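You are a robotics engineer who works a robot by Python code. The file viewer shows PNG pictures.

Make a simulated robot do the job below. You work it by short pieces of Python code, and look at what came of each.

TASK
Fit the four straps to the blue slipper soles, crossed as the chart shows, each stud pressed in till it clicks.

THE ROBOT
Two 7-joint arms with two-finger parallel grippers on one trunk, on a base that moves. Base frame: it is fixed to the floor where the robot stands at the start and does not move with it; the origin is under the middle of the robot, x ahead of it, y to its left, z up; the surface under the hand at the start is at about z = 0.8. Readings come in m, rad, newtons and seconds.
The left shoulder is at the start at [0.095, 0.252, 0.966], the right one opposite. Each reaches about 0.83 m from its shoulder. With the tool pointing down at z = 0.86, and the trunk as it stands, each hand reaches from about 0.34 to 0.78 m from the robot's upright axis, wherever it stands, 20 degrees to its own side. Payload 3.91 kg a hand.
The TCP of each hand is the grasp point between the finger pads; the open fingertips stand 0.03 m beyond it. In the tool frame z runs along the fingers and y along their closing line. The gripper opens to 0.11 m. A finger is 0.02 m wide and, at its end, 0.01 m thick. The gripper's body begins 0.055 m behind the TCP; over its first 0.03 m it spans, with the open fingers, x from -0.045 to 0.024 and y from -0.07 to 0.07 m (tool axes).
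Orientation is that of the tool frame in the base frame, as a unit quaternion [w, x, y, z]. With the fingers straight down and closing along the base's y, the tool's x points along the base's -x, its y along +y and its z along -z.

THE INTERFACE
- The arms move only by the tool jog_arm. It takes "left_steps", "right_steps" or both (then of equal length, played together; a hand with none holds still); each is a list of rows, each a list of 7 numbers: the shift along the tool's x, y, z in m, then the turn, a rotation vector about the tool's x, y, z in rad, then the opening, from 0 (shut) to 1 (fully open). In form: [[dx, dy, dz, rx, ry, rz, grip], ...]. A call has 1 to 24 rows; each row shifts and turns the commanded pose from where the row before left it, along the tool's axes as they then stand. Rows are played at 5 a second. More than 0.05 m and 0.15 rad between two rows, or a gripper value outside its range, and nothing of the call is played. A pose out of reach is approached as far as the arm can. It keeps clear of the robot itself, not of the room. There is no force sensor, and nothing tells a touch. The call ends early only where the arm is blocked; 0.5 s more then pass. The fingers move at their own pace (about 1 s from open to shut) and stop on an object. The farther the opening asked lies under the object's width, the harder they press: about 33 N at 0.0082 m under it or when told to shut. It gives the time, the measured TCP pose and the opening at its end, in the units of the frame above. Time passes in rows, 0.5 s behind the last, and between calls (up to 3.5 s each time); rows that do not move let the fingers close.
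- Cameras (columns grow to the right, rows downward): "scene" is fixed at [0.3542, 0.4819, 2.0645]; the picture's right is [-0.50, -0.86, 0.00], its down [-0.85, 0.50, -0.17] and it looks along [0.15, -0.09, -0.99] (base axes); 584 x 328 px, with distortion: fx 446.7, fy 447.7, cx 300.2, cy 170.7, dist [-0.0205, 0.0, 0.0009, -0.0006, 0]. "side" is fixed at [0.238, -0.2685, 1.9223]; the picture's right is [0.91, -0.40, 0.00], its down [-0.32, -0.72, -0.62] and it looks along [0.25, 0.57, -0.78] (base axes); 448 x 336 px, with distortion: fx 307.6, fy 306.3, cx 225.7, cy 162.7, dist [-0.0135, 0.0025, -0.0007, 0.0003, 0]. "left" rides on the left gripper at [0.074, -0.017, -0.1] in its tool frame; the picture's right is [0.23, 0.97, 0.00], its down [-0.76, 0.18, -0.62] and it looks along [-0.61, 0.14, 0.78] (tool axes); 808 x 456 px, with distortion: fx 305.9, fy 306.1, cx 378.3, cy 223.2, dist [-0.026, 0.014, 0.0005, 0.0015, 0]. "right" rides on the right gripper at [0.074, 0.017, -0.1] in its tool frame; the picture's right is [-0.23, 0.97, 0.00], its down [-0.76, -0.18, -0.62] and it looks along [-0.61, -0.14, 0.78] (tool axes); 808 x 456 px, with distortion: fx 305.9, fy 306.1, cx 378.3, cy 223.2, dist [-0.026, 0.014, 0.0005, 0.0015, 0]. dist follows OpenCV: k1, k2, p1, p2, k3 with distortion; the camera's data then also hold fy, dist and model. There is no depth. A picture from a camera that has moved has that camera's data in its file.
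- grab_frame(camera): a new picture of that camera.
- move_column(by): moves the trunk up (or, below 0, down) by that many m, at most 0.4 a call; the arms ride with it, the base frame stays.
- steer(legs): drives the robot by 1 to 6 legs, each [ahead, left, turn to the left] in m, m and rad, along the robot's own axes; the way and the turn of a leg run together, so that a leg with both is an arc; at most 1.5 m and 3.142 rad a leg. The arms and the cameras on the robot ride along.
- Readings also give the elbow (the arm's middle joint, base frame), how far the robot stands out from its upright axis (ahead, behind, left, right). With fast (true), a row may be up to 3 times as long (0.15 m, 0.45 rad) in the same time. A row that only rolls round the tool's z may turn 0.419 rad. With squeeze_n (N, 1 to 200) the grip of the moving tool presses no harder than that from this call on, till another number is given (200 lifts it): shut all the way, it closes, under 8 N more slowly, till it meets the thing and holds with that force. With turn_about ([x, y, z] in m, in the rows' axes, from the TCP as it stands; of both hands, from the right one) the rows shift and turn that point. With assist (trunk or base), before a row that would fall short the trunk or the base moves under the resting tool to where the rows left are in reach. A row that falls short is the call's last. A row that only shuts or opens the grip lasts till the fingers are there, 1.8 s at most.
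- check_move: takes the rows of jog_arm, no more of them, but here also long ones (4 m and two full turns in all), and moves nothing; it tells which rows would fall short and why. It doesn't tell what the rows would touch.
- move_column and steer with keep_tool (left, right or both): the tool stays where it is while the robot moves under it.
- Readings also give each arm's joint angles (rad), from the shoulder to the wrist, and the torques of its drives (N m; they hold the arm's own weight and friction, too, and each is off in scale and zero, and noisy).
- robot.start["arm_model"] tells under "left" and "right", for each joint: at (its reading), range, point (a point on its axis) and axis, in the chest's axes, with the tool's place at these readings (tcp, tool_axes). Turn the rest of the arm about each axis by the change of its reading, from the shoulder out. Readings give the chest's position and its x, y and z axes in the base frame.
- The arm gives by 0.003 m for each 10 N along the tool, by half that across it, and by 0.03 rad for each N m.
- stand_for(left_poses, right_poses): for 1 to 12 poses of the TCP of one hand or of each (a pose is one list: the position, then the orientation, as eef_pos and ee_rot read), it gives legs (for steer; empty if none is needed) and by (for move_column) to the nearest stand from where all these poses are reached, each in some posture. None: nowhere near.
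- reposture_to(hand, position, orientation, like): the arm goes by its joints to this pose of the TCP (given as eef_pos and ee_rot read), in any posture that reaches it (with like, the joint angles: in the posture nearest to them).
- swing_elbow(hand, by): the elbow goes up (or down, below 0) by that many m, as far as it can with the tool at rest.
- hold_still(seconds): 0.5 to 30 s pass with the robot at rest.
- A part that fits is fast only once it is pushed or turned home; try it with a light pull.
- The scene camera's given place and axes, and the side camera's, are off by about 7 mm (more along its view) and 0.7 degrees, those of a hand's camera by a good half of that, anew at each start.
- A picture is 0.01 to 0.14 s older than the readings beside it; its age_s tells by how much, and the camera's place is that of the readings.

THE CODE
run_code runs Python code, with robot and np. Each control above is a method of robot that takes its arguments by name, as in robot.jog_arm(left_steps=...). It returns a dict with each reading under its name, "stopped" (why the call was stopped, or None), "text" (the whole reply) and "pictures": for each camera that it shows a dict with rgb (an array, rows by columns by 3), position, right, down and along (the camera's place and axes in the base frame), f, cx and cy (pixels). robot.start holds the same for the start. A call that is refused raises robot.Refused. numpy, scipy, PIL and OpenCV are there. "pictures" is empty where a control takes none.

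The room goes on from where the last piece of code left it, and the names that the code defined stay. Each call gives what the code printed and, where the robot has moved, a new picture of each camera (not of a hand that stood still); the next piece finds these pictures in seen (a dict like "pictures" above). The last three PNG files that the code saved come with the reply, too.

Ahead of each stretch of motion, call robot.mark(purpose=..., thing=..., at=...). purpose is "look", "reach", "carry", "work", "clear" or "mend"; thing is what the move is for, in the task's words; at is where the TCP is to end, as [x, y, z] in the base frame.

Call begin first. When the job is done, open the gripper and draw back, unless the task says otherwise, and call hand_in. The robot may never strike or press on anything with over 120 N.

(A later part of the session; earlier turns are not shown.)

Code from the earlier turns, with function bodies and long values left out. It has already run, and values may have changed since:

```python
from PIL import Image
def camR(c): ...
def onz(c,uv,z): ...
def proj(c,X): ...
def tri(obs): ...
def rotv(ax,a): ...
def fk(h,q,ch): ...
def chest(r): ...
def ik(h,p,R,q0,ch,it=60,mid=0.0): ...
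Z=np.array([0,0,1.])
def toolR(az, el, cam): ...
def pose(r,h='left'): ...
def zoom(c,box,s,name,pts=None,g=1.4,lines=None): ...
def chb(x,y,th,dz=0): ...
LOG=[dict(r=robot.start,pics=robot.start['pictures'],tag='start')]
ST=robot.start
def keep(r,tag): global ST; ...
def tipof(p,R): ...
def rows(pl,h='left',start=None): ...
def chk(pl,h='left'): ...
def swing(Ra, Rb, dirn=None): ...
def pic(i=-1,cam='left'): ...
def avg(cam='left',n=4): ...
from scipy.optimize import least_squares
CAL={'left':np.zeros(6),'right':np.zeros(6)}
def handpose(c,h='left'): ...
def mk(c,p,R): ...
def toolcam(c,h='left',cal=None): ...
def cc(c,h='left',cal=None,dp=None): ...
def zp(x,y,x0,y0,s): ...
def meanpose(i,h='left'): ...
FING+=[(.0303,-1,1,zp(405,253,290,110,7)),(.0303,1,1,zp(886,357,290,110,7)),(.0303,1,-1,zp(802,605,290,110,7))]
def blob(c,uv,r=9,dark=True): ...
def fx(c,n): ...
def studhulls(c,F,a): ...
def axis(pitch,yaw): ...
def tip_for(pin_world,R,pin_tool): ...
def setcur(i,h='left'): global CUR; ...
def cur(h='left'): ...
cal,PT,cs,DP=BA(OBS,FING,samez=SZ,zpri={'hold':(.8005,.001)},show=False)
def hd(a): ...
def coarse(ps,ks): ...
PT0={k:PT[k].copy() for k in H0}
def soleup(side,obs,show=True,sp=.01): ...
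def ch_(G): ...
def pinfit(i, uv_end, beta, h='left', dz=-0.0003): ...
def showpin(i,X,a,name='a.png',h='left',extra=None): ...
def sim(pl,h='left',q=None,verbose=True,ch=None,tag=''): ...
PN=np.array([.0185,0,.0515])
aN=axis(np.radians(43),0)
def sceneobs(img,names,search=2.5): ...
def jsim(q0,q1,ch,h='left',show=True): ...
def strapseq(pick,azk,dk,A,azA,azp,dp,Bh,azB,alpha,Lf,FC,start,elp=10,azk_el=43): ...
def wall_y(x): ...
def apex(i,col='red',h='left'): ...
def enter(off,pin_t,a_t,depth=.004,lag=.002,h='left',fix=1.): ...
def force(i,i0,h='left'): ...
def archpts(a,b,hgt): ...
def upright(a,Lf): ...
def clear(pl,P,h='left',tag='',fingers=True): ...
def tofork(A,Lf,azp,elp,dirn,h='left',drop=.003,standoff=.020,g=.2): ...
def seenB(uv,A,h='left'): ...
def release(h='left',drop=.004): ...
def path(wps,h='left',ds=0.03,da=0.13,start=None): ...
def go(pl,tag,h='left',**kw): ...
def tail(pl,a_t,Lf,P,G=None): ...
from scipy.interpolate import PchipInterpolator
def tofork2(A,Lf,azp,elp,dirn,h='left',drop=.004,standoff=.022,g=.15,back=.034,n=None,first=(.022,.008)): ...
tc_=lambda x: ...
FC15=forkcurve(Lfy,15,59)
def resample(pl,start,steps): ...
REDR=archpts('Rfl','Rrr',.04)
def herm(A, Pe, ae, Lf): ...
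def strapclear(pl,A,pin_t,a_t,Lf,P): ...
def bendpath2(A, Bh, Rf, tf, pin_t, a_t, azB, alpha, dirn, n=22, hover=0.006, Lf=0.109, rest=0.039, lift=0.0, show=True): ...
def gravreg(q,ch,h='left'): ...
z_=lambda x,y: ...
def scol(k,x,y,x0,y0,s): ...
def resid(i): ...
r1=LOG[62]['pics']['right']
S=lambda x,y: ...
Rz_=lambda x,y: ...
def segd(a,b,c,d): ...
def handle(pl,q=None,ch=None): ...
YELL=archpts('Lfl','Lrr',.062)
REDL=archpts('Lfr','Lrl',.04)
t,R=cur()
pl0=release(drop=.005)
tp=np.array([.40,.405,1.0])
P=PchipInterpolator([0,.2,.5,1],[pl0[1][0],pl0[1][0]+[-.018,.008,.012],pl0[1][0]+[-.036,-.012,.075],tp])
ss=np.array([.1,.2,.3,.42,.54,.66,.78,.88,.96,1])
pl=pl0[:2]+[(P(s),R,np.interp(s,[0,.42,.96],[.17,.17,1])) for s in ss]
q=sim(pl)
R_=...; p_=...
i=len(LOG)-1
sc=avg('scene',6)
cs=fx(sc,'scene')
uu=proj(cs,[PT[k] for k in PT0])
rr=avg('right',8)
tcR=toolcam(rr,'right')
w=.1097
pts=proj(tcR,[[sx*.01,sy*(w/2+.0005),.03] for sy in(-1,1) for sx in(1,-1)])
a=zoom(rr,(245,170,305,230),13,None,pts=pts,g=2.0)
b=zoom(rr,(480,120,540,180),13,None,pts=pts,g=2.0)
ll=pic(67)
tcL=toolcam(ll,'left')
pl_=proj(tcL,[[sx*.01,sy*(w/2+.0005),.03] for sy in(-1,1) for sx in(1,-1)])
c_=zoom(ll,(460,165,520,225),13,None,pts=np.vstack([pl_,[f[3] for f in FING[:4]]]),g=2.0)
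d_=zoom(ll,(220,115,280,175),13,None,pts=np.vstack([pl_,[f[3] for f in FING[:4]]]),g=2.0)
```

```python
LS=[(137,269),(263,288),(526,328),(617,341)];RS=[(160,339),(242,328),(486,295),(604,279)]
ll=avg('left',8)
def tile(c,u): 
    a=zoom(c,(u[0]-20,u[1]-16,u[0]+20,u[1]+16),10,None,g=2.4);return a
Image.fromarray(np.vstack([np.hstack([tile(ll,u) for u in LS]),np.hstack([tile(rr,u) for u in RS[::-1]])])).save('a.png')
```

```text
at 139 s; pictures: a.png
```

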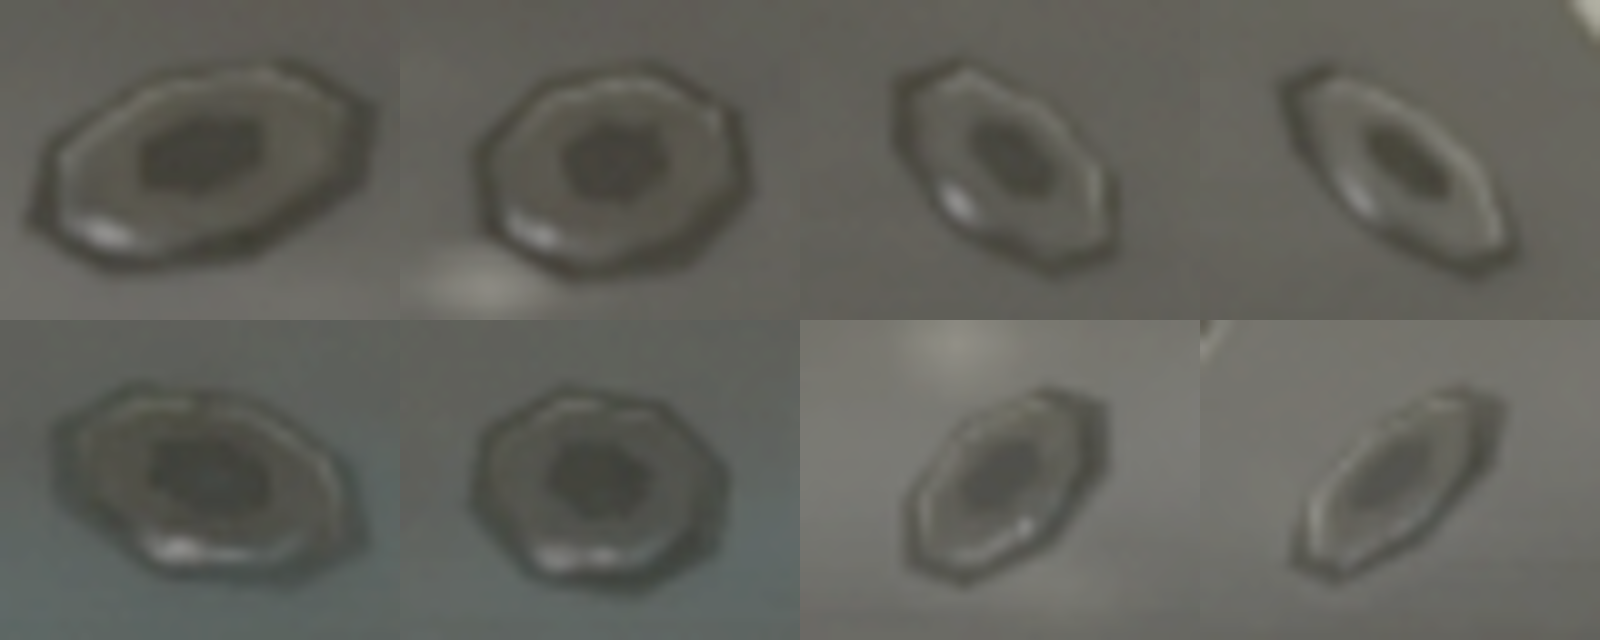

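```python
tz=lambda u,x,y:np.array(zp(x,y,u[0]-20,u[1]-16,10))
uL=[tz(LS[0],202,156),tz(LS[1],614-400,161),tz(LS[2],1013-800,157),tz(LS[3],1407-1200,163)]
uR=[tz(RS[0],1392-1200,481-320),tz(RS[1],1001-800,480-320),tz(RS[2],599-400,480-320),tz(RS[3],210,480-320)]
# finger corners: order (-y,+x),(-y,-x),(+y,+x),(+y,-x)
fL=[zp(1266-780,928-780,220,115,13),zp(1267-780,1432-780,220,115,13),zp(466,958-780,460,165,13),zp(240,1376-780,460,165,13)]
fR=[zp(298,163,245,170,13),zp(503,560,245,170,13),zp(1045-780,172,480,120,13),zp(1041-780,668,480,120,13)]
def unp(x): return x[:6],x[6:12],x[12:16],x[16:19]
def res(x):
    cL,cR_,s,fg=unp(x);tL=toolcam(ll,'left',cL);tR=toolcam(rr,'right',cR_)
    SP=[[s[0],y,s[1]] for y in(-s[2],-s[3],s[3],s[2])];FP=[[sx*fg[0],sy*(.11/2+fg[1]),fg[2]] for sy in(-1,1) for sx in(1,-1)]
    return np.r_[(cL-CAL['left'])/([.0005]*3+[.001]*3),cR_/([.003]*3+[.006]*3),(fg-[.01,.0005,.03])/.001,((proj(tL,SP)-uL)/.25).ravel(),((proj(tR,SP)-uR)/.25).ravel(),((proj(tL,FP)-fL)/.5).ravel(),((proj(tR,FP)-fR)/.5).ravel()]
x0=np.r_[CAL['left'],np.zeros(6),.024,-.062,.05,.025,.01,.0005,.03]
s=least_squares(res,x0,x_scale=1e-3);print([np.round(v,4) for v in unp(s.x)],s.cost);print(np.round(s.fun,1));print([np.round(v*1e3,1) for v in unp(np.sqrt(np.diag(np.linalg.inv(s.jac.T@s.jac))))])
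```

```text
[array([-0.0056,  0.0016,  0.0014,  0.0049,  0.0044, -0.0043]), array([-0.0012, -0.0005, -0.0006,  0.0072,  0.0021,  0.0013]), array([ 0.0234, -0.064 ,  0.046 ,  0.0253]), array([0.0097, 0.0008, 0.0298])] 4.77551921828793
[ 0.2  0.1  0.1  0.5  0.   0.2 -0.4 -0.2 -0.2  1.2  0.4  0.2 -0.3  0.3 -0.2 -0.2 -0.5  0.3  0.6  0.5  0.4 -0.5 -0.6 -0.3 -0.4  0.2  0.3  0.3  1.2
 -0.2 -1.  -0.4 -0.6 -0.1  0.6  0.1  0.5  0.5 -0.3  0.  -0.2  0.6 -0.2 -0.2  0.3 -0.4 -0.3]
[array([0.4, 0.2, 0.5, 0.6, 1. , 0.7]), array([0.4, 0.2, 0.5, 1. , 1.9, 1.3]), array([0.4, 0.5, 0.4, 0.2]), array([0.1, 0.3, 0.7])]
at 139 s; pictures: none, as the robot has not moved
```

```python
CAL['right']=unp(s.x)[1].copy()
cR=cc(r1,'right',None,meanpose(62,'right'))
print('left tip',onz(cR,Rz_(995,201),.807),'face',onz(cR,Rz_(945,211),.807),'right tip',onz(cR,Rz_(94,434),.809))
Y2tip=np.array([.6805,.0722,.807]);Y2az=94.6;pick=Y2tip-.029*hd(Y2az)+[0,0,.001]
t,R=cur('right');Rk=toolR(Y2az+180,44,'up');f,roll=swing(R,Rk);print(t,roll)
pre=pick+[0,0,.032]
P=PchipInterpolator([0,.35,.62,.85,1],[t,[.53,.0,.945],[.60,.028,.905],[.668,.04,.872],pre])
n=15;w=np.r_[.5,np.ones(n-3),.7,.35];ss=np.cumsum(w)/w.sum()
pl=[(P(s),f(min(1,s/.9)),np.interp(s,[0,.8],[1,.16])) for s in ss]
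rw=np.array(rows(pl,'right'));print(np.round(np.linalg.norm(rw[:,:3],axis=1),3),np.round(np.linalg.norm(rw[:,3:6],axis=1),3))
q=sim(pl,'right');sim([(pick,Rk,.16)],'right',q)
# sandals as point clouds
SAND=np.array([[x,y,.8+.075] for x in np.linspace(.52,.59,8) for y in np.linspace(-.10,.14,25)]+[[x,y,.832] for x in np.linspace(.38,.642,27) for y in np.linspace(-.09,.13,23)])
clear(pl+[(pick,Rk,.16)],SAND,'right','sandals');chk(pl,'right')
```

```text
left tip [0.6821 0.0705 0.807 ] face [0.6821 0.0595 0.807 ] right tip [ 0.698  -0.1461  0.809 ]
[ 0.5029 -0.0314  1.0205] 1.4858195462126838
[0.009 0.019 0.018 0.018 0.018 0.019 0.023 0.026 0.025 0.027 0.027 0.022 0.018 0.012 0.006] [0.069 0.138 0.138 0.138 0.138 0.138 0.138 0.138 0.138 0.138 0.138 0.138 0.096 0.    0.   ]
 n 15 err 0.0000 margin 0.12 (j6) ledge 0.007 wall 0.691 bodyz 0.867 camz 0.980 armz 0.899 q [ 2.18  0.38 -1.37  1.07 -1.08  1.18 -0.92] el [ 0.47 -0.32  0.95]
 n 1 err 0.0000 margin 0.79 (j2) ledge 0.134 wall 0.728 bodyz 0.835 camz 0.948 armz 0.882 q [ 2.13  0.39 -1.38  1.08 -1.1   1.14 -0.95] el [ 0.46 -0.32  0.94]
sandals clear {'body': (0.014, 15), 'top': (0.027, 15), 'cam': (0.108, 15), 'wrist': (0.064, 15), 'finger': (0.012, 9)}
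every row is in reach
at 139 s; pictures: scene, side
```

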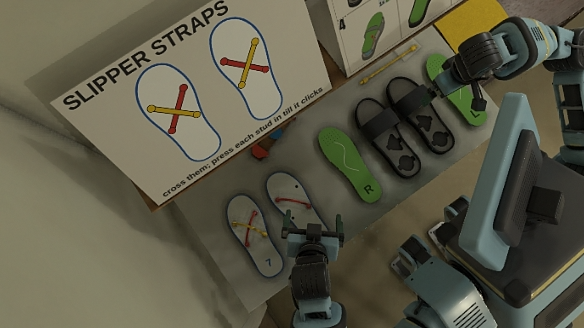

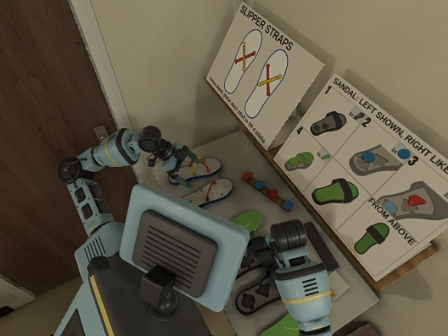

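```python
P=PchipInterpolator([0,.4,.66,.86,1],[t,[.512,-.005,.955],[.565,.026,.918],[.655,.04,.893],pre])
n=17;w=np.r_[.5,np.ones(n-3),.7,.35];ss=np.cumsum(w)/w.sum()
pl=[(P(s),f(min(1,s/.70),min(1,s/.78)),np.interp(s,[0,.8],[1,.16])) for s in ss]
rw=np.array(rows(pl,'right'));print(np.round(np.linalg.norm(rw[:,:3],axis=1),3),np.round(np.linalg.norm(rw[:,3:6],axis=1),3))
q=sim(pl,'right');clear(pl,SAND,'right','sandals')
# sandal strap height: its front top edge in the right and scene cameras
print(tri([(cR,zp(610,385,160,0,2.5)),(cs,zp(470,392,330,30,6))]))
```

```text
[0.006 0.011 0.011 0.011 0.011 0.012 0.012 0.015 0.018 0.021 0.022 0.031 0.035 0.026 0.026 0.021 0.011] [0.071 0.143 0.143 0.143 0.143 0.143 0.143 0.143 0.143 0.143 0.143 0.126 0.077 0.    0.    0.    0.   ]
 n 17 err 0.0000 margin 0.11 (j6) ledge 0.037 wall 0.706 bodyz 0.867 camz 0.980 armz 0.897 q [ 2.18  0.38 -1.36  1.07 -1.1   1.19 -0.91] el [ 0.47 -0.32  0.95]
sandals clear {'body': (0.036, 16), 'top': (0.043, 16), 'cam': (0.129, 16), 'wrist': (0.087, 16), 'finger': (0.015, 16)}
(array([ 0.5752, -0.0208,  0.8478]), [np.float64(0.005344863121178669), np.float64(0.005344863121178774)])
at 139 s; pictures: none, as the robot has not moved
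```

```python
robot.mark(purpose='reach',thing='last yellow strap, by the neck of its left stud',at=tc_((pick,Rk)))
go(pl,'pre4','right');i=len(LOG)-1;LOG[i]['pics']['right']=avg('right',6)
im=pic(i,'right');c=cc(im,'right',None,meanpose(i,'right'));a_=hd(Y2az)
u=proj(c,Y2tip-.015*a_)[0];print(u)
zoom(im,(u[0]-50,u[1]-45,u[0]+50,u[1]+55),10,'a.png',g=1.5,lines=[np.vstack([q,q[:1]]) for q in studhulls(c,Y2tip-.012*a_,a_)]);print(int(u[0]-50),int(u[1]-45))
```

```text
68 pre4 tip [0.6829 0.0434 0.8391] err mm [ 0.1  0.1 -0.9] rot [0.004 0.    0.003] open 0.017 q [2.185, 0.387, -1.365, 1.075, -1.082, 1.18, -0.916] elbow [0.4657, -0.3169, 0.9504]
[386.6264 167.9625]
336 122
at 143 s; pictures: scene, right, side, a.png
```

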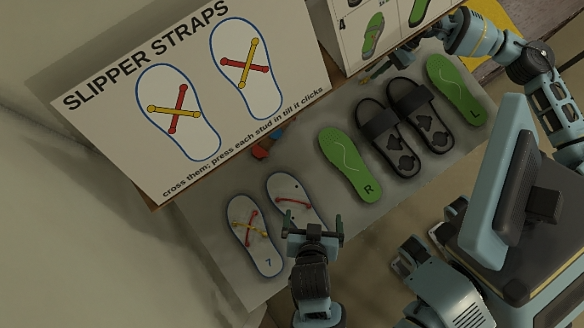

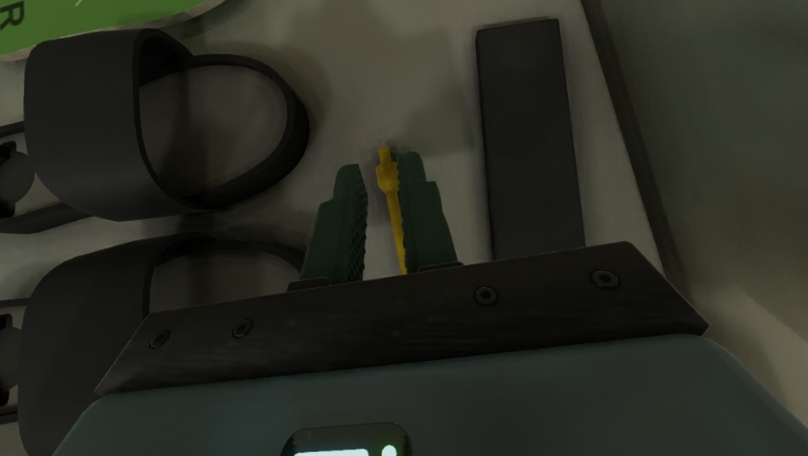

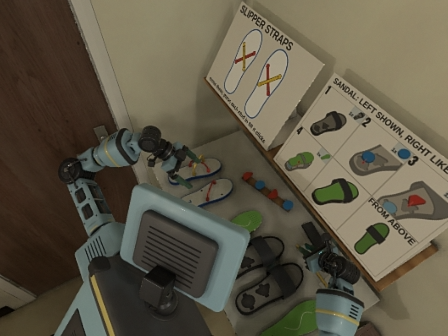

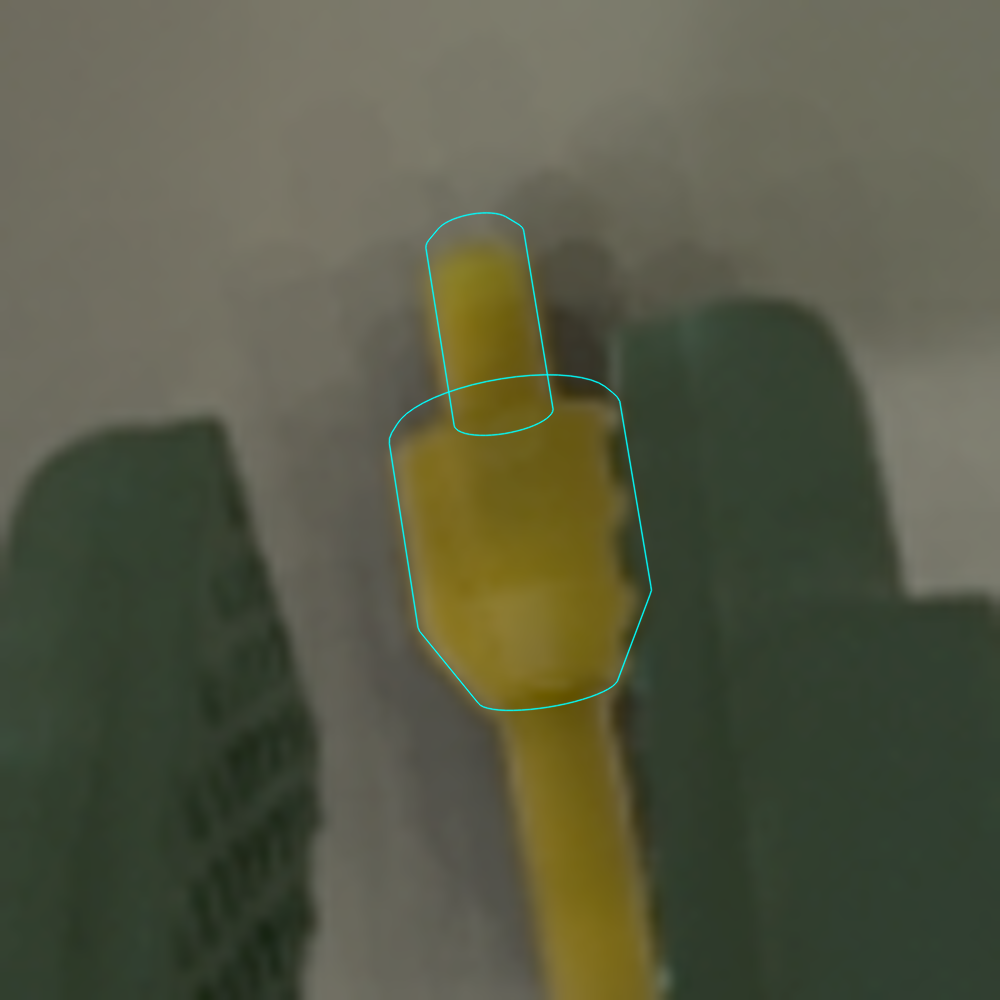

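```python
Y2tip=Y2tip-.0014*a_
pick=Y2tip-.029*a_+[0,0,.0012]
DP[i]=meanpose(i,'right');setcur(i,'right')
t,R=cur('right');print(t,pick,[ (k,LOG[k]['tag'],np.round(tipof(*pose(LOG[k]['r'],'left')),4)) for k in(6,31,49)])
pl=[(t+(pick-t)*s,Rk,.16) for s in(.3,.62,.87,1)]
go(pl,'at4','right');i=len(LOG)-1;LOG[i]['pics']['right']=avg('right',6)
im=pic(i,'right');c=cc(im,'right',None,meanpose(i,'right'));tc=toolcam(im,'right')
u=proj(tc,PN)[0];aP=axis(np.radians(44),0)
zoom(im,(u[0]-45,u[1]-30,u[0]+45,u[1]+70),10,'a.png',g=1.7,lines=[np.vstack([q,q[:1]]) for q in studhulls(c,Y2tip-.012*a_,a_)],pts=proj(tc,[[.019,0,.0517]]))
p,R=handpose(im,'right');print('pin in tool',R.T@(Y2tip-p),PN)
```

```text
[0.6828 0.043  0.8396] [0.6829 0.0419 0.8082] [(6, 'at1', array([0.5828, 0.3454, 0.8085])), (31, 'at2', array([0.5906, 0.6425, 0.8087])), (49, 'at3', array([0.507 , 0.66  , 0.8083]))]
69 at4 tip [0.6818 0.0428 0.8077] err mm [-1.1  0.9 -0.5] rot [-0.003  0.004  0.003] open 0.017 q [2.136, 0.389, -1.374, 1.077, -1.1, 1.15, -0.942] elbow [0.467, -0.317, 0.9369]
pin in tool [ 0.0205 -0.001   0.0521] [0.0185 0.     0.0515]
at 144 s; pictures: scene, right, side, a.png
```

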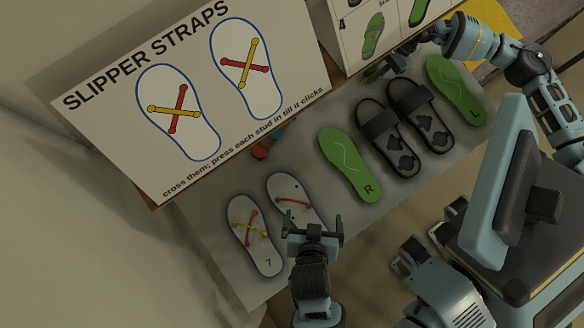

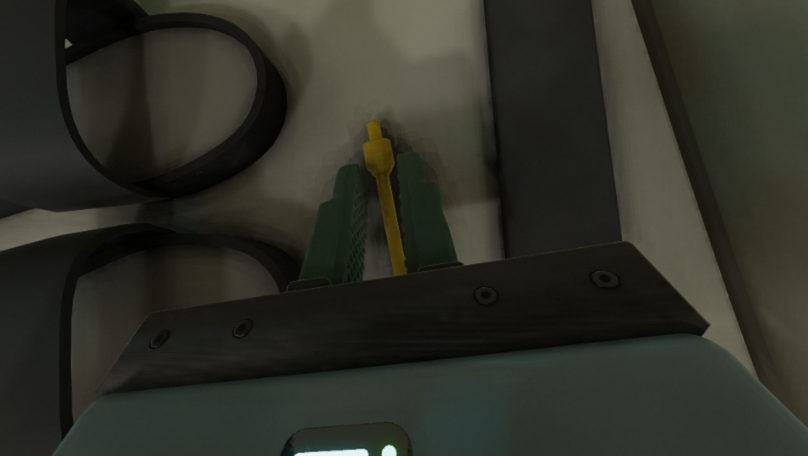

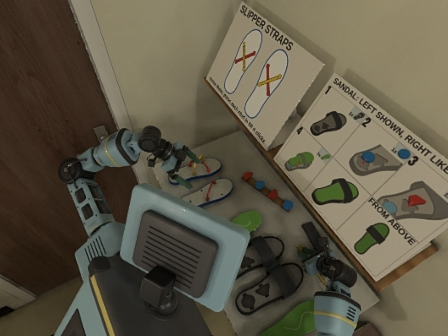

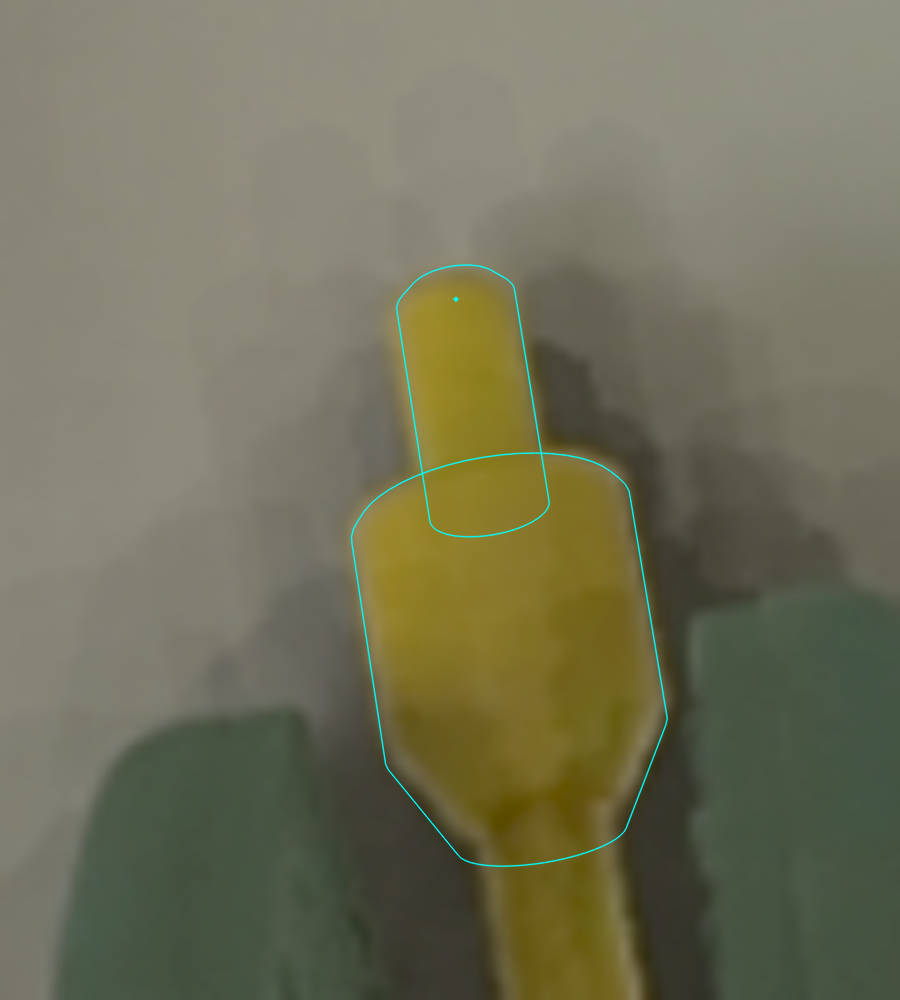

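```python
t,R=cur('right');go([(t,R,0)],'close4','right');i=len(LOG)-1;LOG[i]['pics']['right']=avg('right',6)
PA,aA=pinfit(i,apex(i,'yellow','right'),44,'right',dz=0.);print(PA,aA,ST['right_opening'])
print(showpin(i,PA,aA,h='right'))
```

```text
70 close4 tip [0.6819 0.0426 0.8079] err mm [-1.   0.8  0.2] rot [-0.     0.     0.001] open 0.0053 q [2.136, 0.389, -1.374, 1.077, -1.1, 1.152, -0.942] elbow [0.467, -0.317, 0.9369]
[0.0193 0.0001 0.0516] [0.6947 0.     0.7193] 0.0053
(328, 81)
at 145 s; pictures: scene, right, side, a.png
```

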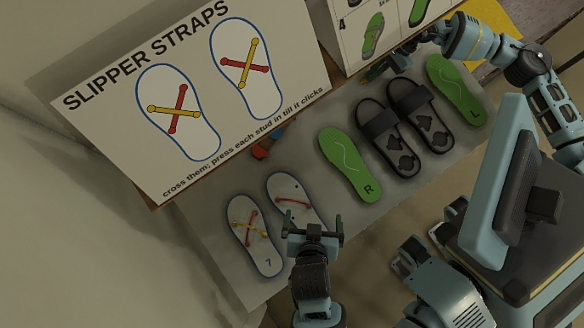

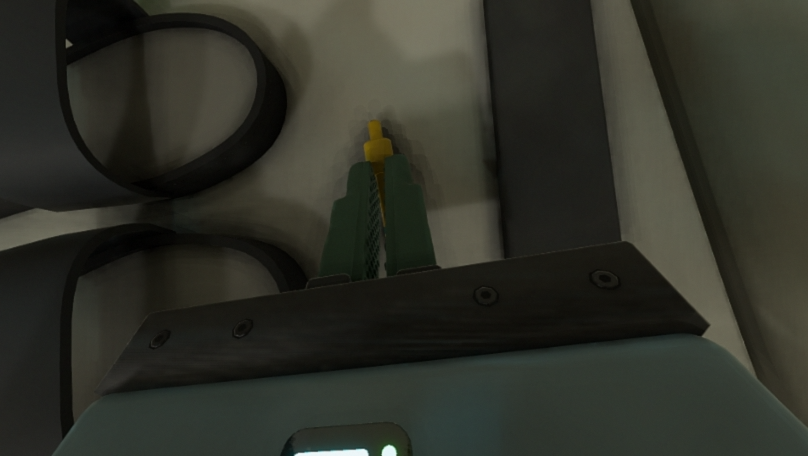

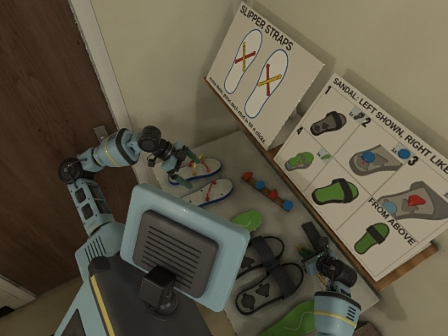

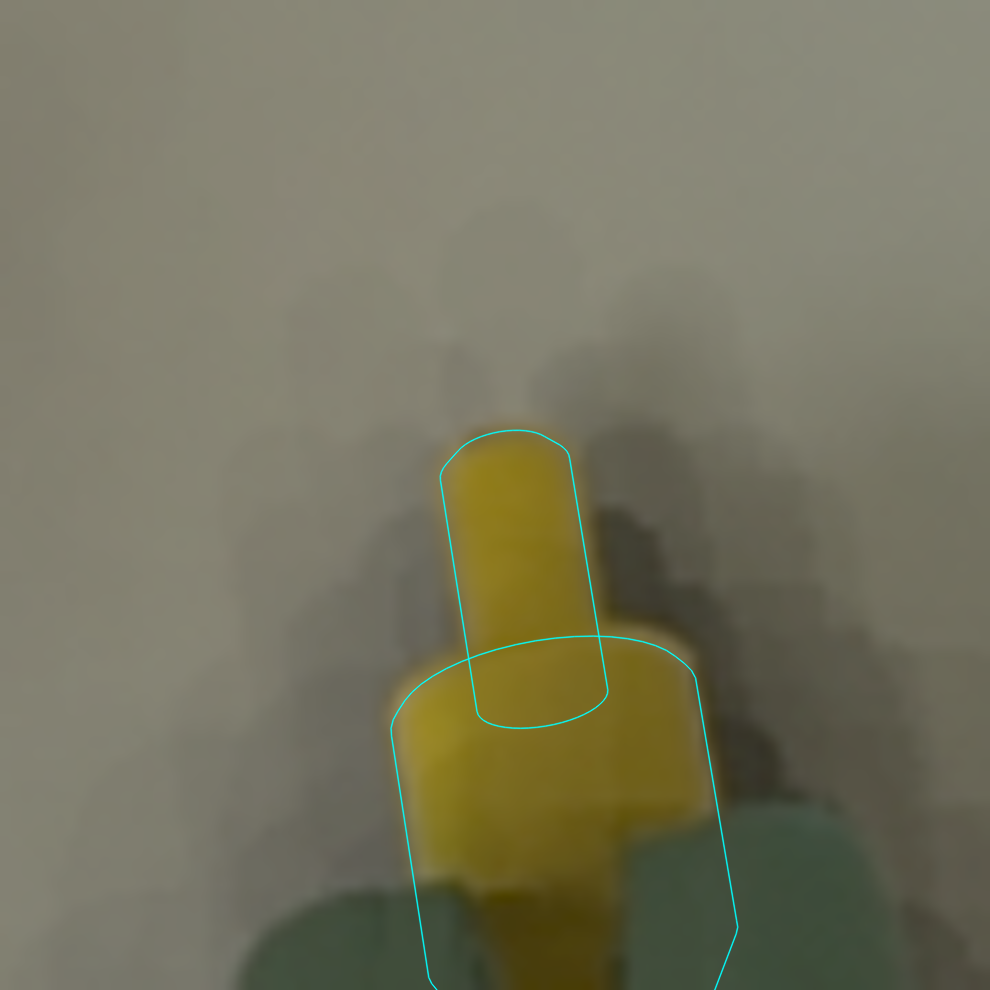

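```python
t,R=cur('right');B0=np.array(ST['robot x, y, heading']);print(B0)
def bT(b1):
    Rz=rotv(Z,b1[2]-B0[2]);return Rz,np.r_[b1[:2],0]-Rz@np.r_[B0[:2],0]
B1=np.array([.0,-.010,.43]);Rz,d=bT(B1)
azA=240;RA=toolR(azA,46,'down');tA=tip_for(PT['Rfr']+Z*.008,RA,PA)
f,roll=swing(R,Rz.T@RA,-1);print('roll',roll,'target pre-turn',Rz.T@(tA-d))
P=PchipInterpolator([0,.3,.6,1],[t,t+[0,.003,.065],[.645,.065,.925],[.565,.105,.95]])
n=14;w=np.r_[.5,np.ones(n-2),.5];ss=np.cumsum(w)/w.sum();U=np.cumsum(np.r_[0,0,.2,.6,np.ones(n-5),.5])*.145/abs(roll)
pl1=[(P(s),f(u),0) for s,u in zip(ss,U)];print(U[-1])
q=sim(pl1,'right');clear(pl1,SAND,'right','sandals')
for x in tail(pl1,aA,.16,SAND): print(x)
ch=chb(*B1);s2=(Rz@pl1[-1][0]+d,Rz@pl1[-1][1]);print(s2[0])
f2,roll2=swing(s2[1],RA,-1)
P=PchipInterpolator([0,.55,.85,1],[s2[0],.3*s2[0]+.7*tA+[0,0,.035],tA+[0,0,.022],tA]);n=15;w=np.r_[.5,np.ones(n-3),.7,.35];ss=np.cumsum(w)/w.sum()
pl2=[(P(s),f2(min(1,s/.9)),0) for s in ss];rw=np.array(rows(pl2,'right',s2));print(np.round(np.linalg.norm(rw[:,:3],axis=1),3),np.round(np.linalg.norm(rw[:,3:6],axis=1),3))
q=sim(pl2,'right',q,ch=ch);clear(pl2,REDR,'right','red');clear(pl2,SAND,'right','sandals')
print([x[2].tolist() for x in tail(pl2,aA,.16,SAND)][::2])
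sq=strapseq(pick,Y2az+180,None,PT['Rfr'],azA,236,(-1,1),PT['Rrl'],236,3,.16,FC15,(t,R),elp=15)
for k in('fork','bend','B'):
    q=sim(sq[k],'right',q,ch=ch,tag=k);clear(sq[k],REDR,'right',' red');clear(sq[k],np.vstack([YELL,REDL]),'right',' left slipper')
qL=np.array(ST['left_joint angles']);p_,R_,ps,_=fk('left',qL,ch);print('left tip',p_+.03*R_[:,2],'elbow',ps[3],'wrist',ps[5],wall_y(ps[3,0])-ps[3,1],wall_y(ps[5,0])-ps[5,1])
```

```text
[ 0.0036 -0.0333  0.143 ]
roll -2.4909267590034547 target pre-turn [0.5997 0.2095 0.8549]
0.5995760391596198
 n 14 err 0.0000 margin 0.53 (j1) ledge 0.010 wall 0.632 bodyz 0.844 camz 0.957 armz 0.885 q [ 2.44  0.4  -1.37  1.72 -1.62  1.14 -1.45] el [ 0.46 -0.32  1.03]
sandals clear {'body': (0.024, 0), 'top': (0.03, 0), 'cam': (0.115, 0), 'wrist': (0.073, 0), 'finger': (0.02, 0)}
(0, np.float64(0.035), array([ 0.696, -0.111,  0.719]))
(1, np.float64(0.033), array([ 0.696, -0.11 ,  0.736]))
(2, np.float64(0.037), array([ 0.698, -0.109,  0.753]))
(3, np.float64(0.044), array([ 0.705, -0.108,  0.77 ]))
(4, np.float64(0.052), array([ 0.715, -0.106,  0.789]))
(5, np.float64(0.057), array([ 0.719, -0.101,  0.81 ]))
(6, np.float64(0.061), array([ 0.718, -0.095,  0.831]))
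(7, np.float64(0.065), array([ 0.716, -0.088,  0.85 ]))
(8, np.float64(0.066), array([ 0.714, -0.081,  0.868]))
(9, np.float64(0.064), array([ 0.709, -0.073,  0.887]))
(10, np.float64(0.064), array([ 0.703, -0.064,  0.907]))
(11, np.float64(0.067), array([ 0.694, -0.053,  0.927]))
(12, np.float64(0.07), array([ 0.682, -0.042,  0.947]))
(13, np.float64(0.07), array([ 0.676, -0.035,  0.957]))
[0.4993 0.2816 0.95  ]
[0.006 0.012 0.011 0.011 0.011 0.011 0.011 0.011 0.013 0.015 0.014 0.012 0.011 0.008 0.004] [0.042 0.084 0.084 0.084 0.084 0.084 0.084 0.084 0.084 0.084 0.084 0.084 0.059 0.    0.   ]
 n 15 err 0.0000 margin 0.43 (j2) ledge 0.086 wall 0.343 bodyz 0.899 camz 0.878 armz 0.955 q [ 2.36  0.03 -1.59  1.46 -2.05  1.07 -2.17] el [ 0.48 -0.04  1.01]
red clear {'body': (0.059, 14), 'top': (0.069, 14), 'cam': (0.113, 14), 'wrist': (0.121, 14), 'finger': (0.027, 12)}
sandals clear {'body': (0.108, 0), 'top': (0.148, 0), 'cam': (0.12, 14), 'wrist': (0.143, 14), 'finger': (0.14, 0)}
[[0.646, 0.186, 0.962], [0.647, 0.215, 0.981], [0.644, 0.244, 1.0], [0.635, 0.275, 1.019], [0.615, 0.309, 1.039], [0.574, 0.353, 1.055], [0.503, 0.392, 1.053], [0.503, 0.392, 1.042]]
twist [-11, -17, 7, -4] offsets [ 0.0083  0.0122 -0.0076] [ 0.0078 -0.0057  0.0254] roll -3.09
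fork n 34 err 0.0000 margin 0.11 (j5) ledge 0.144 wall 0.288 bodyz 0.888 camz 0.867 armz 0.878 q [ 2.23 -0.09 -1.43  1.24 -2.71  0.87  1.14] el [ 0.47 -0.01  0.97]
 red clear {'body': (0.061, 0), 'top': (0.063, 33), 'cam': (0.119, 0), 'wrist': (0.104, 33), 'finger': (0.023, 2)}
 left slipper clear {'body': (0.132, 33), 'top': (0.146, 33), 'cam': (0.237, 33), 'wrist': (0.202, 33), 'finger': (0.108, 33)}
bend n 22 err 0.0000 margin 0.09 (j2) ledge 0.156 wall 0.237 bodyz 0.884 camz 0.879 armz 0.935 q [ 2.5  -0.2  -1.74  1.33 -1.94  1.01 -1.93] el [0.43 0.02 1.05]
 red clear {'body': (0.031, 10), 'top': (0.055, 21), 'cam': (0.11, 21), 'wrist': (0.101, 10), 'finger': (0.014, 21)}
 left slipper clear {'body': (0.106, 7), 'top': (0.12, 10), 'cam': (0.146, 10), 'wrist': (0.168, 10), 'finger': (0.041, 13)}
B n 3 err 0.0000 margin 0.17 (j2) ledge 0.154 wall 0.278 bodyz 0.880 camz 0.860 armz 0.940 q [ 2.51 -0.17 -1.68  1.45 -1.99  1.13 -1.89] el [0.44 0.01 1.05]
 red clear {'body': (0.039, 0), 'top': (0.043, 0), 'cam': (0.106, 0), 'wrist': (0.097, 0), 'finger': (0.007, 2)}
 left slipper clear {'body': (0.126, 0), 'top': (0.122, 0), 'cam': (0.213, 0), 'wrist': (0.186, 0), 'finger': (0.072, 0)}
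left tip [0.2578 0.5178 1.0063] elbow [-0.1633  0.5487  1.0483] wrist [0.1195 0.5639 1.1711] 0.12383414589253539 0.1354739365509342
at 145 s; pictures: none, as the robot has not moved
```

```python
B1=np.array([.0,-.008,.45]);Rz,d=bT(B1);f,roll=swing(R,Rz.T@RA,-1)
P=PchipInterpolator([0,.3,.6,1],[t,t+[0,.002,.062],[.645,.06,.908],[.565,.10,.93]])
n=14;w=np.r_[.5,np.ones(n-2),.5];ss=np.cumsum(w)/w.sum();U=np.cumsum(np.r_[0,0,.1,.5,np.ones(n-5),.5])*.138/abs(roll)
pl1=[(P(s),f(u),0) for s,u in zip(ss,U)];rw=np.array(rows(pl1,'right'));print(np.round(np.linalg.norm(rw[:,3:6],axis=1),3))
q=sim(pl1,'right');clear(pl1,SAND,'right','sandals');print([(x[1],x[2].tolist()) for x in tail(pl1,aA,.16,SAND)][4::2]);chk(pl1,'right')
```

```text
[0.    0.    0.014 0.071 0.142 0.142 0.142 0.142 0.142 0.142 0.142 0.142 0.142 0.071]
 n 14 err 0.0000 margin 0.56 (j1) ledge 0.026 wall 0.638 bodyz 0.844 camz 0.957 armz 0.885 q [ 2.41  0.42 -1.39  1.75 -1.63  1.11 -1.36] el [ 0.46 -0.33  1.02]
sandals clear {'body': (0.024, 0), 'top': (0.03, 0), 'cam': (0.116, 0), 'wrist': (0.073, 0), 'finger': (0.02, 0)}
[(np.float64(0.049), [0.712, -0.108, 0.783]), (np.float64(0.052), [0.714, -0.099, 0.815]), (np.float64(0.053), [0.708, -0.087, 0.846]), (np.float64(0.045), [0.698, -0.071, 0.88]), (np.float64(0.049), [0.678, -0.05, 0.916])]
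every row is in reach
at 145 s; pictures: scene, side
```

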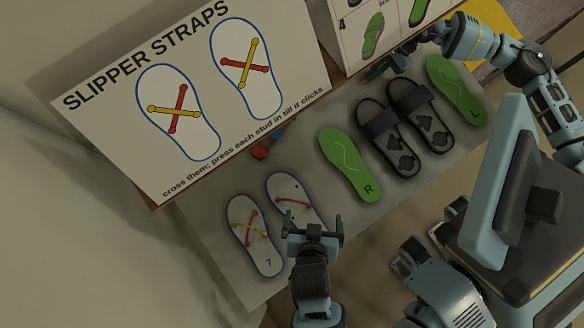

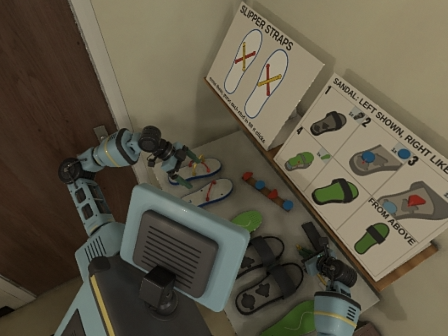

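```python
robot.mark(purpose='carry',thing='last yellow strap to the right sole front-right hole',at=tc_((tA,RA)))
go(pl1,'lift4','right');i=len(LOG)-1;LOG[i]['pics']['right']=avg('right',4)
PA2,_=pinfit(i,apex(i,'yellow','right'),43,'right',dz=0.);print(PA2,ST['right_joint torques'],ST['chest position'],ST['stands out'])
showpin(i,PA,aA,h='right')
```

```text
71 lift4 tip [0.5637 0.1005 0.9303] err mm [-1.3  0.5  0.3] rot [-0.002 -0.006 -0.003] open 0.0053 q [2.47, 0.429, -1.459, 1.758, -1.595, 1.058, -1.349] elbow [0.4535, -0.3304, 1.0352]
[0.0191 0.     0.0518] [13.51, -1.02, 7.0, -1.85, -0.17, -0.64, -0.1] [0.0837, -0.0178, 0.9715] [0.585, 0.323, 0.648, 0.426]
at 148 s; pictures: scene, right, side, a.png
```

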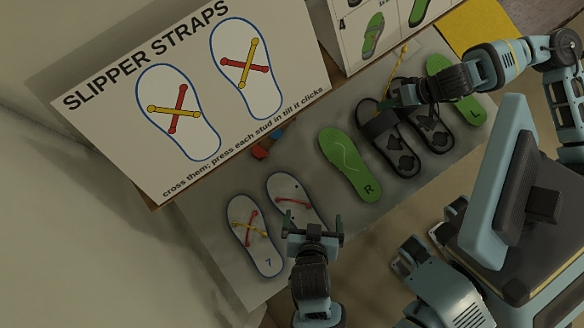

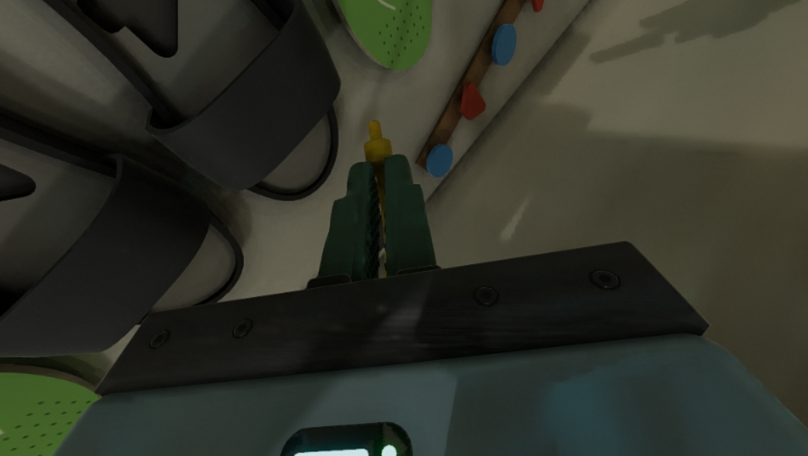

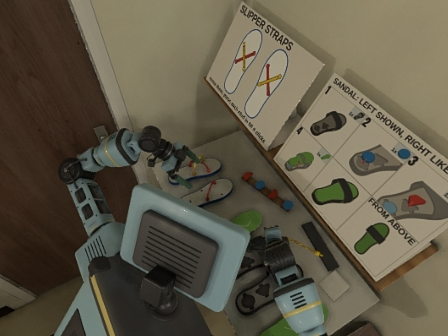

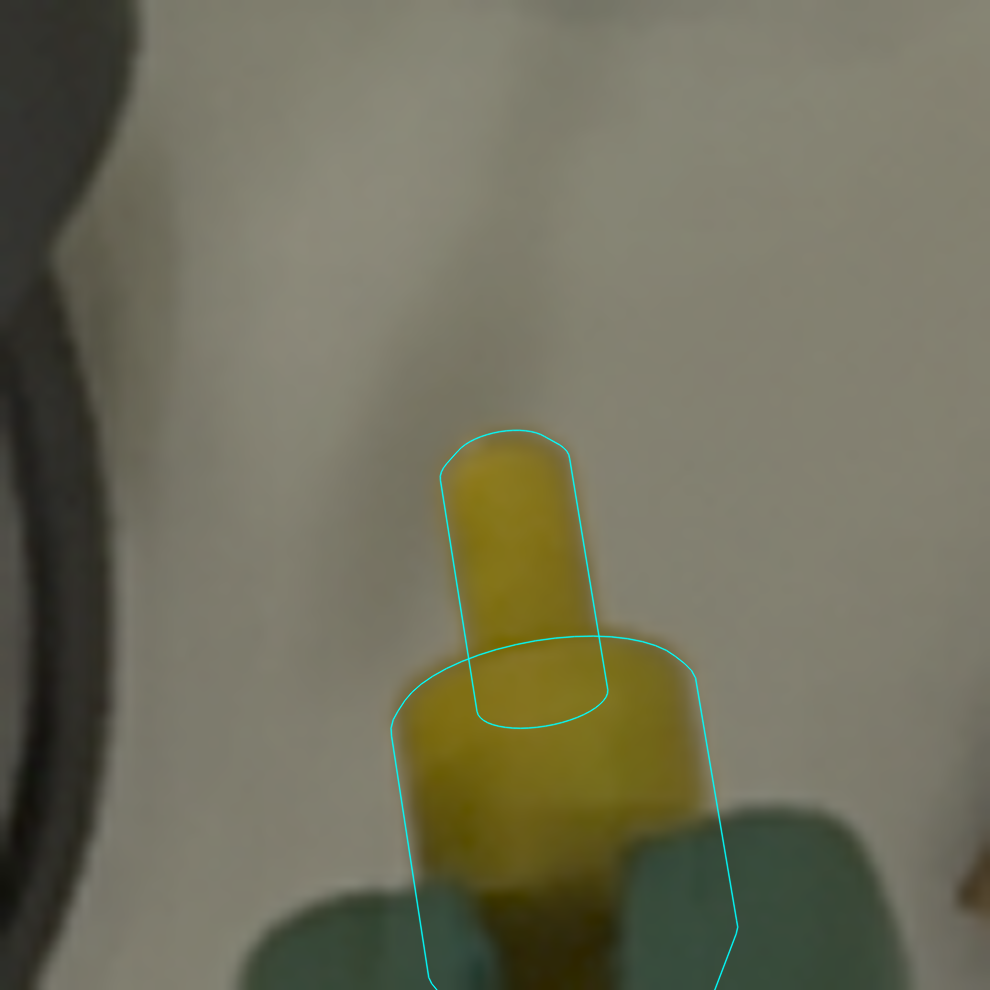

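```python
r=keep(robot.steer(legs=[[.003,.024,.307]]),'turn3');print(r['text'])
i=len(LOG)-1;LOG[i]['pics']={'left':avg('left',6),'right':avg('right',6)};print(resid(i))
```

```text
time_s: 149.7
left_eef_pos: [0.2289, 0.5333, 1.0232]
left_ee_rot: [0.35, 0.144, 0.924, -0.052]
left_opening: 0.1095
left_joint angles: [1.159, 1.805, 0.019, 2.016, 2.204, -1.241, -0.283]
left_joint torques: [5.74, 12.09, 7.28, -3.05, 0.19, 0.62, -0.05]
left_elbow: [-0.1749, 0.5502, 1.0425]
right_eef_pos: [0.4922, 0.2664, 0.9531]
right_ee_rot: [0.058, -0.032, 0.934, 0.351]
right_opening: 0.0053
right_joint angles: [2.47, 0.431, -1.457, 1.758, -1.593, 1.058, -1.349]
right_joint torques: [13.38, -0.22, 6.89, -0.94, -0.25, -0.62, 0.02]
right_elbow: [0.5188, -0.159, 1.0377]
trunk travel left (down, up): [-0.219, 0.296]
robot x, y, heading: [0.0008, -0.0084, 0.444]
stands out: [0.585, 0.323, 0.648, 0.427]
chest position: [0.0713, 0.0288, 0.9718]
chest axes: [[0.7109, 0.3427, -0.6142], [-0.4341, 0.9009, 0.0003], [0.5534, 0.2664, 0.7892]]
[-0.6  0.4  0.1  0.  -0.  -0.1  0. ]
at 150 s; pictures: scene, right, left, side
```

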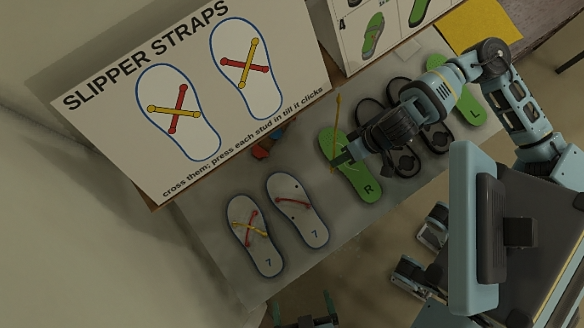

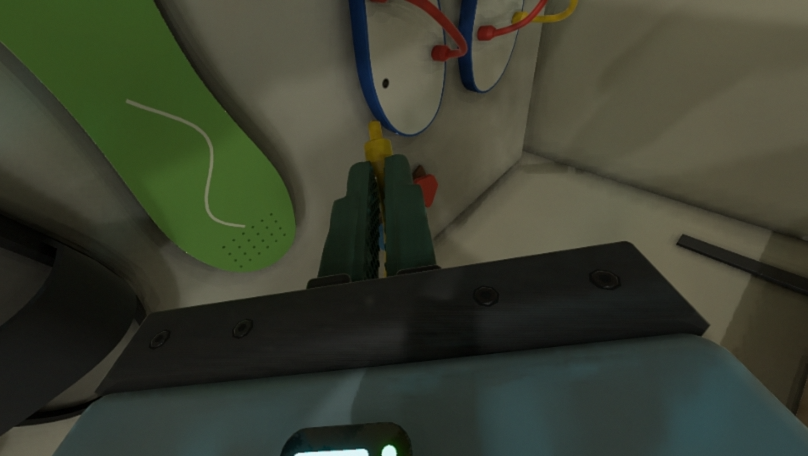

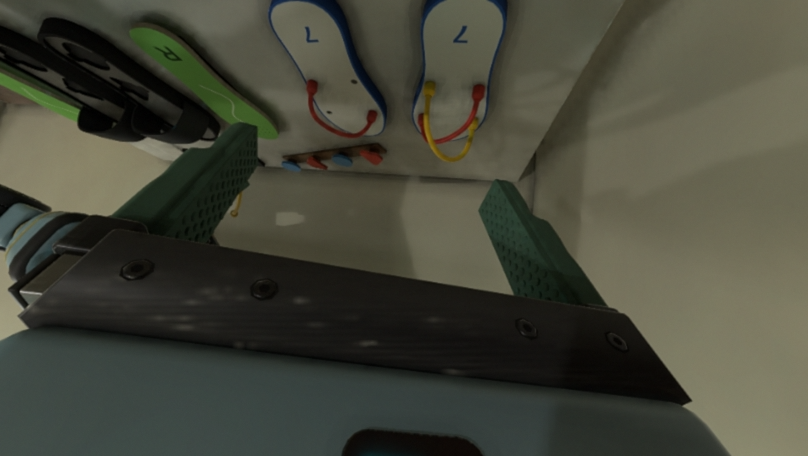

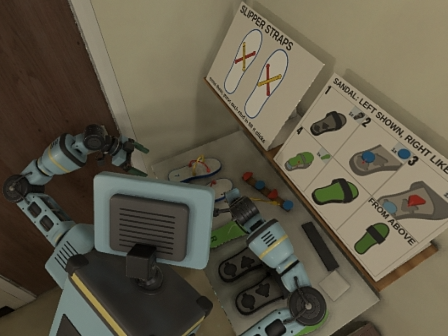

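```python
sc=avg('scene',6);cs=fx(sc,'scene');soleup('R',sceneobs(sc,['Rfr','Rrl']));print(PT['Rfr'],PT['Rrl'])
c=cc(pic(72,'right'),'right',None,meanpose(72,'right'));print(proj(c,PT['Rfr']),blob(pic(72,'right'),(386,83),7))
c=cc(pic(72,'left'),'left',None,meanpose(72,'left'));print(proj(c,[PT['Rfr'],PT['Rrl']]),blob(pic(72,'left'),(329,112),5),blob(pic(72,'left'),(353,81),5))
PA,aA=pinfit(72,apex(72,'yellow','right'),43,'right',dz=0.);print(PA)
RA=toolR(azA,47,'down');tA=tip_for(PT['Rfr']+Z*.007,RA,PA)
t,R=cur('right');f2,roll2=swing(R,RA,-1)
P=PchipInterpolator([0,.55,.85,1],[t,.3*t+.7*tA+[0,0,.032],tA+[0,0,.020],tA]);n=12;w=np.r_[.5,np.ones(n-3),.7,.35];ss=np.cumsum(w)/w.sum()
pl2=[(P(s),f2(min(1,s/.9)),0) for s in ss];rw=np.array(rows(pl2,'right'));print(np.round(np.linalg.norm(rw[:,:3],axis=1),3),np.round(np.linalg.norm(rw[:,3:6],axis=1),3))
q=sim(pl2,'right');clear(pl2,REDR,'right','red')
sq=strapseq(pick,Y2az+180,None,PT['Rfr'],azA,236,(-1,1),PT['Rrl'],236,3,.16,FC15,(t,R),elp=15)
al=coarse([pl2,sq['fork'][:-7],sq['fork'][-7:],sq['bend'],sq['B'][:1]],[4,4,4,3,1]);print(len(al))
print(robot.check_move(right_steps=rows(al,'right'))['text'])
```

```text
sole R [ 0.0023 -0.0014  0.0055] [-0.   0.1  0.  -0.1]
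[0.5035 0.3926 0.818 ] [0.4312 0.4453 0.818 ]
[[387.138   81.8946]] (np.float64(385.1680462588281), np.float64(82.93935115515336))
[[329.5021 111.4661]
 [354.0071  80.7024]] (np.float64(328.8446242457488), np.float64(111.97705247760102)) (np.float64(353.6987873255966), np.float64(81.32103272916939))
[0.019  0.0001 0.0518]
[0.007 0.014 0.014 0.014 0.013 0.013 0.014 0.017 0.016 0.012 0.009 0.005] [0.059 0.117 0.117 0.117 0.117 0.117 0.117 0.117 0.117 0.117 0.    0.   ]
 n 12 err 0.0000 margin 0.47 (j2) ledge 0.092 wall 0.342 bodyz 0.900 camz 0.880 armz 0.960 q [ 2.41  0.07 -1.62  1.48 -2.    1.07 -2.16] el [ 0.49 -0.04  1.02]
red clear {'body': (0.058, 11), 'top': (0.069, 11), 'cam': (0.113, 11), 'wrist': (0.12, 11), 'finger': (0.027, 9)}
twist [-11, -17, 6, -4] offsets [ 0.0083  0.0122 -0.0076] [ 0.0078 -0.0057  0.0254] roll -3.09
21
right hand would fall short: row 16, 17, 18 (row 16: the arm would meet the robot's body; short by 0.02 m and 0.332 rad; another posture of the arm reaches the last pose; with assist the robot looks for a place from which the rows are in reach)
at 150 s; pictures: scene, side
```

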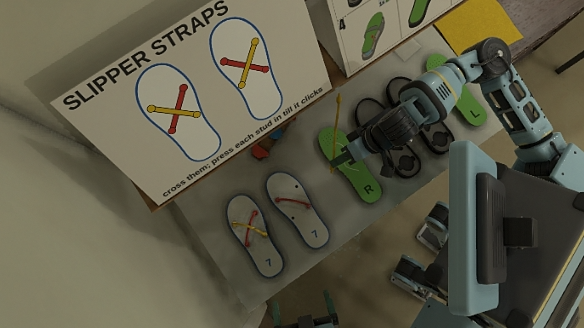

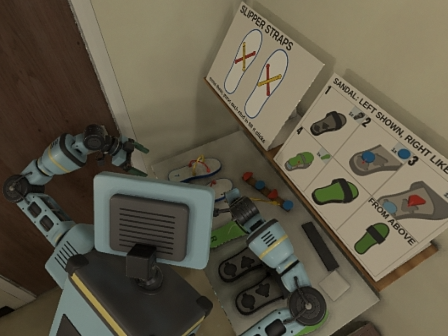

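```python
def minq2(pls,q):
    m=9;m5=0
    for t_,R_,g in pls:
        q,e,ps=ik('right',t_-.03*R_[:,2],R_,q,chest(ST),12,.05);m=min(m,q[1]);m5=max(m5,abs(q[4]))
    return round(m,2),round(m5,2)
qA=q.copy()
for azp,azB in((236,236),(245,245),(250,240),(255,245),(260,240),(265,245),(255,255)):
    sq=strapseq(pick,Y2az+180,None,PT['Rfr'],azA,azp,(-1,1),PT['Rrl'],azB,3,.16,FC15,(t,R),elp=15)
    sq['bend']=bendpath2(PT['Rfr'],PT['Rrl'],sq['fork'][-1][1],sq['fork'][-1][0],PN,aN,azB,3,-1,Lf=.140,lift=.012,show=False)
    al=coarse([pl2,sq['fork'][:-7],sq['fork'][-7:],sq['bend'],sq['B'][:1]],[6,5,7,2,1])
    print(azp,azB,len(al),minq2(sq['fork']+sq['bend'],qA),robot.check_move(right_steps=rows(al,'right'))['text'][:150])
```

```text
twist [-11, -17, 6, -4] offsets [ 0.0083  0.0122 -0.0076] [ 0.0078 -0.0057  0.0254] roll -3.09
236 236 21 (np.float64(-0.25), np.float64(2.74)) right hand would fall short: row 13, 14, 15, 16, 17 (row 13: the arm would meet the robot's body; short by 0.005 m and 0.087 rad; another posture of t
twist [-11, -17, -4, -22] offsets [ 0.0062  0.0134 -0.0076] [ 0.0078 -0.0057  0.0254] roll -3.10
245 245 21 (np.float64(-0.17), np.float64(2.65)) every row is in reach
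twist [-12, -21, -8, -22] offsets [ 0.0051  0.0139 -0.0076] [ 0.0078 -0.0057  0.0254] roll -3.00
250 240 21 (np.float64(-0.17), np.float64(2.57)) every row is in reach
twist [-12, -21, -14, -32] offsets [ 0.0038  0.0143 -0.0076] [ 0.0078 -0.0057  0.0254] roll -3.00
255 245 21 (np.float64(-0.13), np.float64(2.46)) every row is in reach
twist [-14, -25, -17, -32] offsets [ 0.0026  0.0146 -0.0076] [ 0.0078 -0.0057  0.0254] roll -2.91
260 240 20 (np.float64(-0.14), np.float64(2.32)) every row is in reach
twist [-14, -25, -23, -42] offsets [ 0.0013  0.0147 -0.0076] [ 0.0078 -0.0057  0.0254] roll -2.91
265 245 20 (np.float64(-0.1), np.float64(2.17)) every row is in reach
twist [-11, -18, -16, -42] offsets [ 0.0038  0.0143 -0.0076] [ 0.0078 -0.0057  0.0254] roll -3.10
255 255 21 (np.float64(-0.09), np.float64(2.46)) every row is in reach
at 150 s; pictures: scene, side
```

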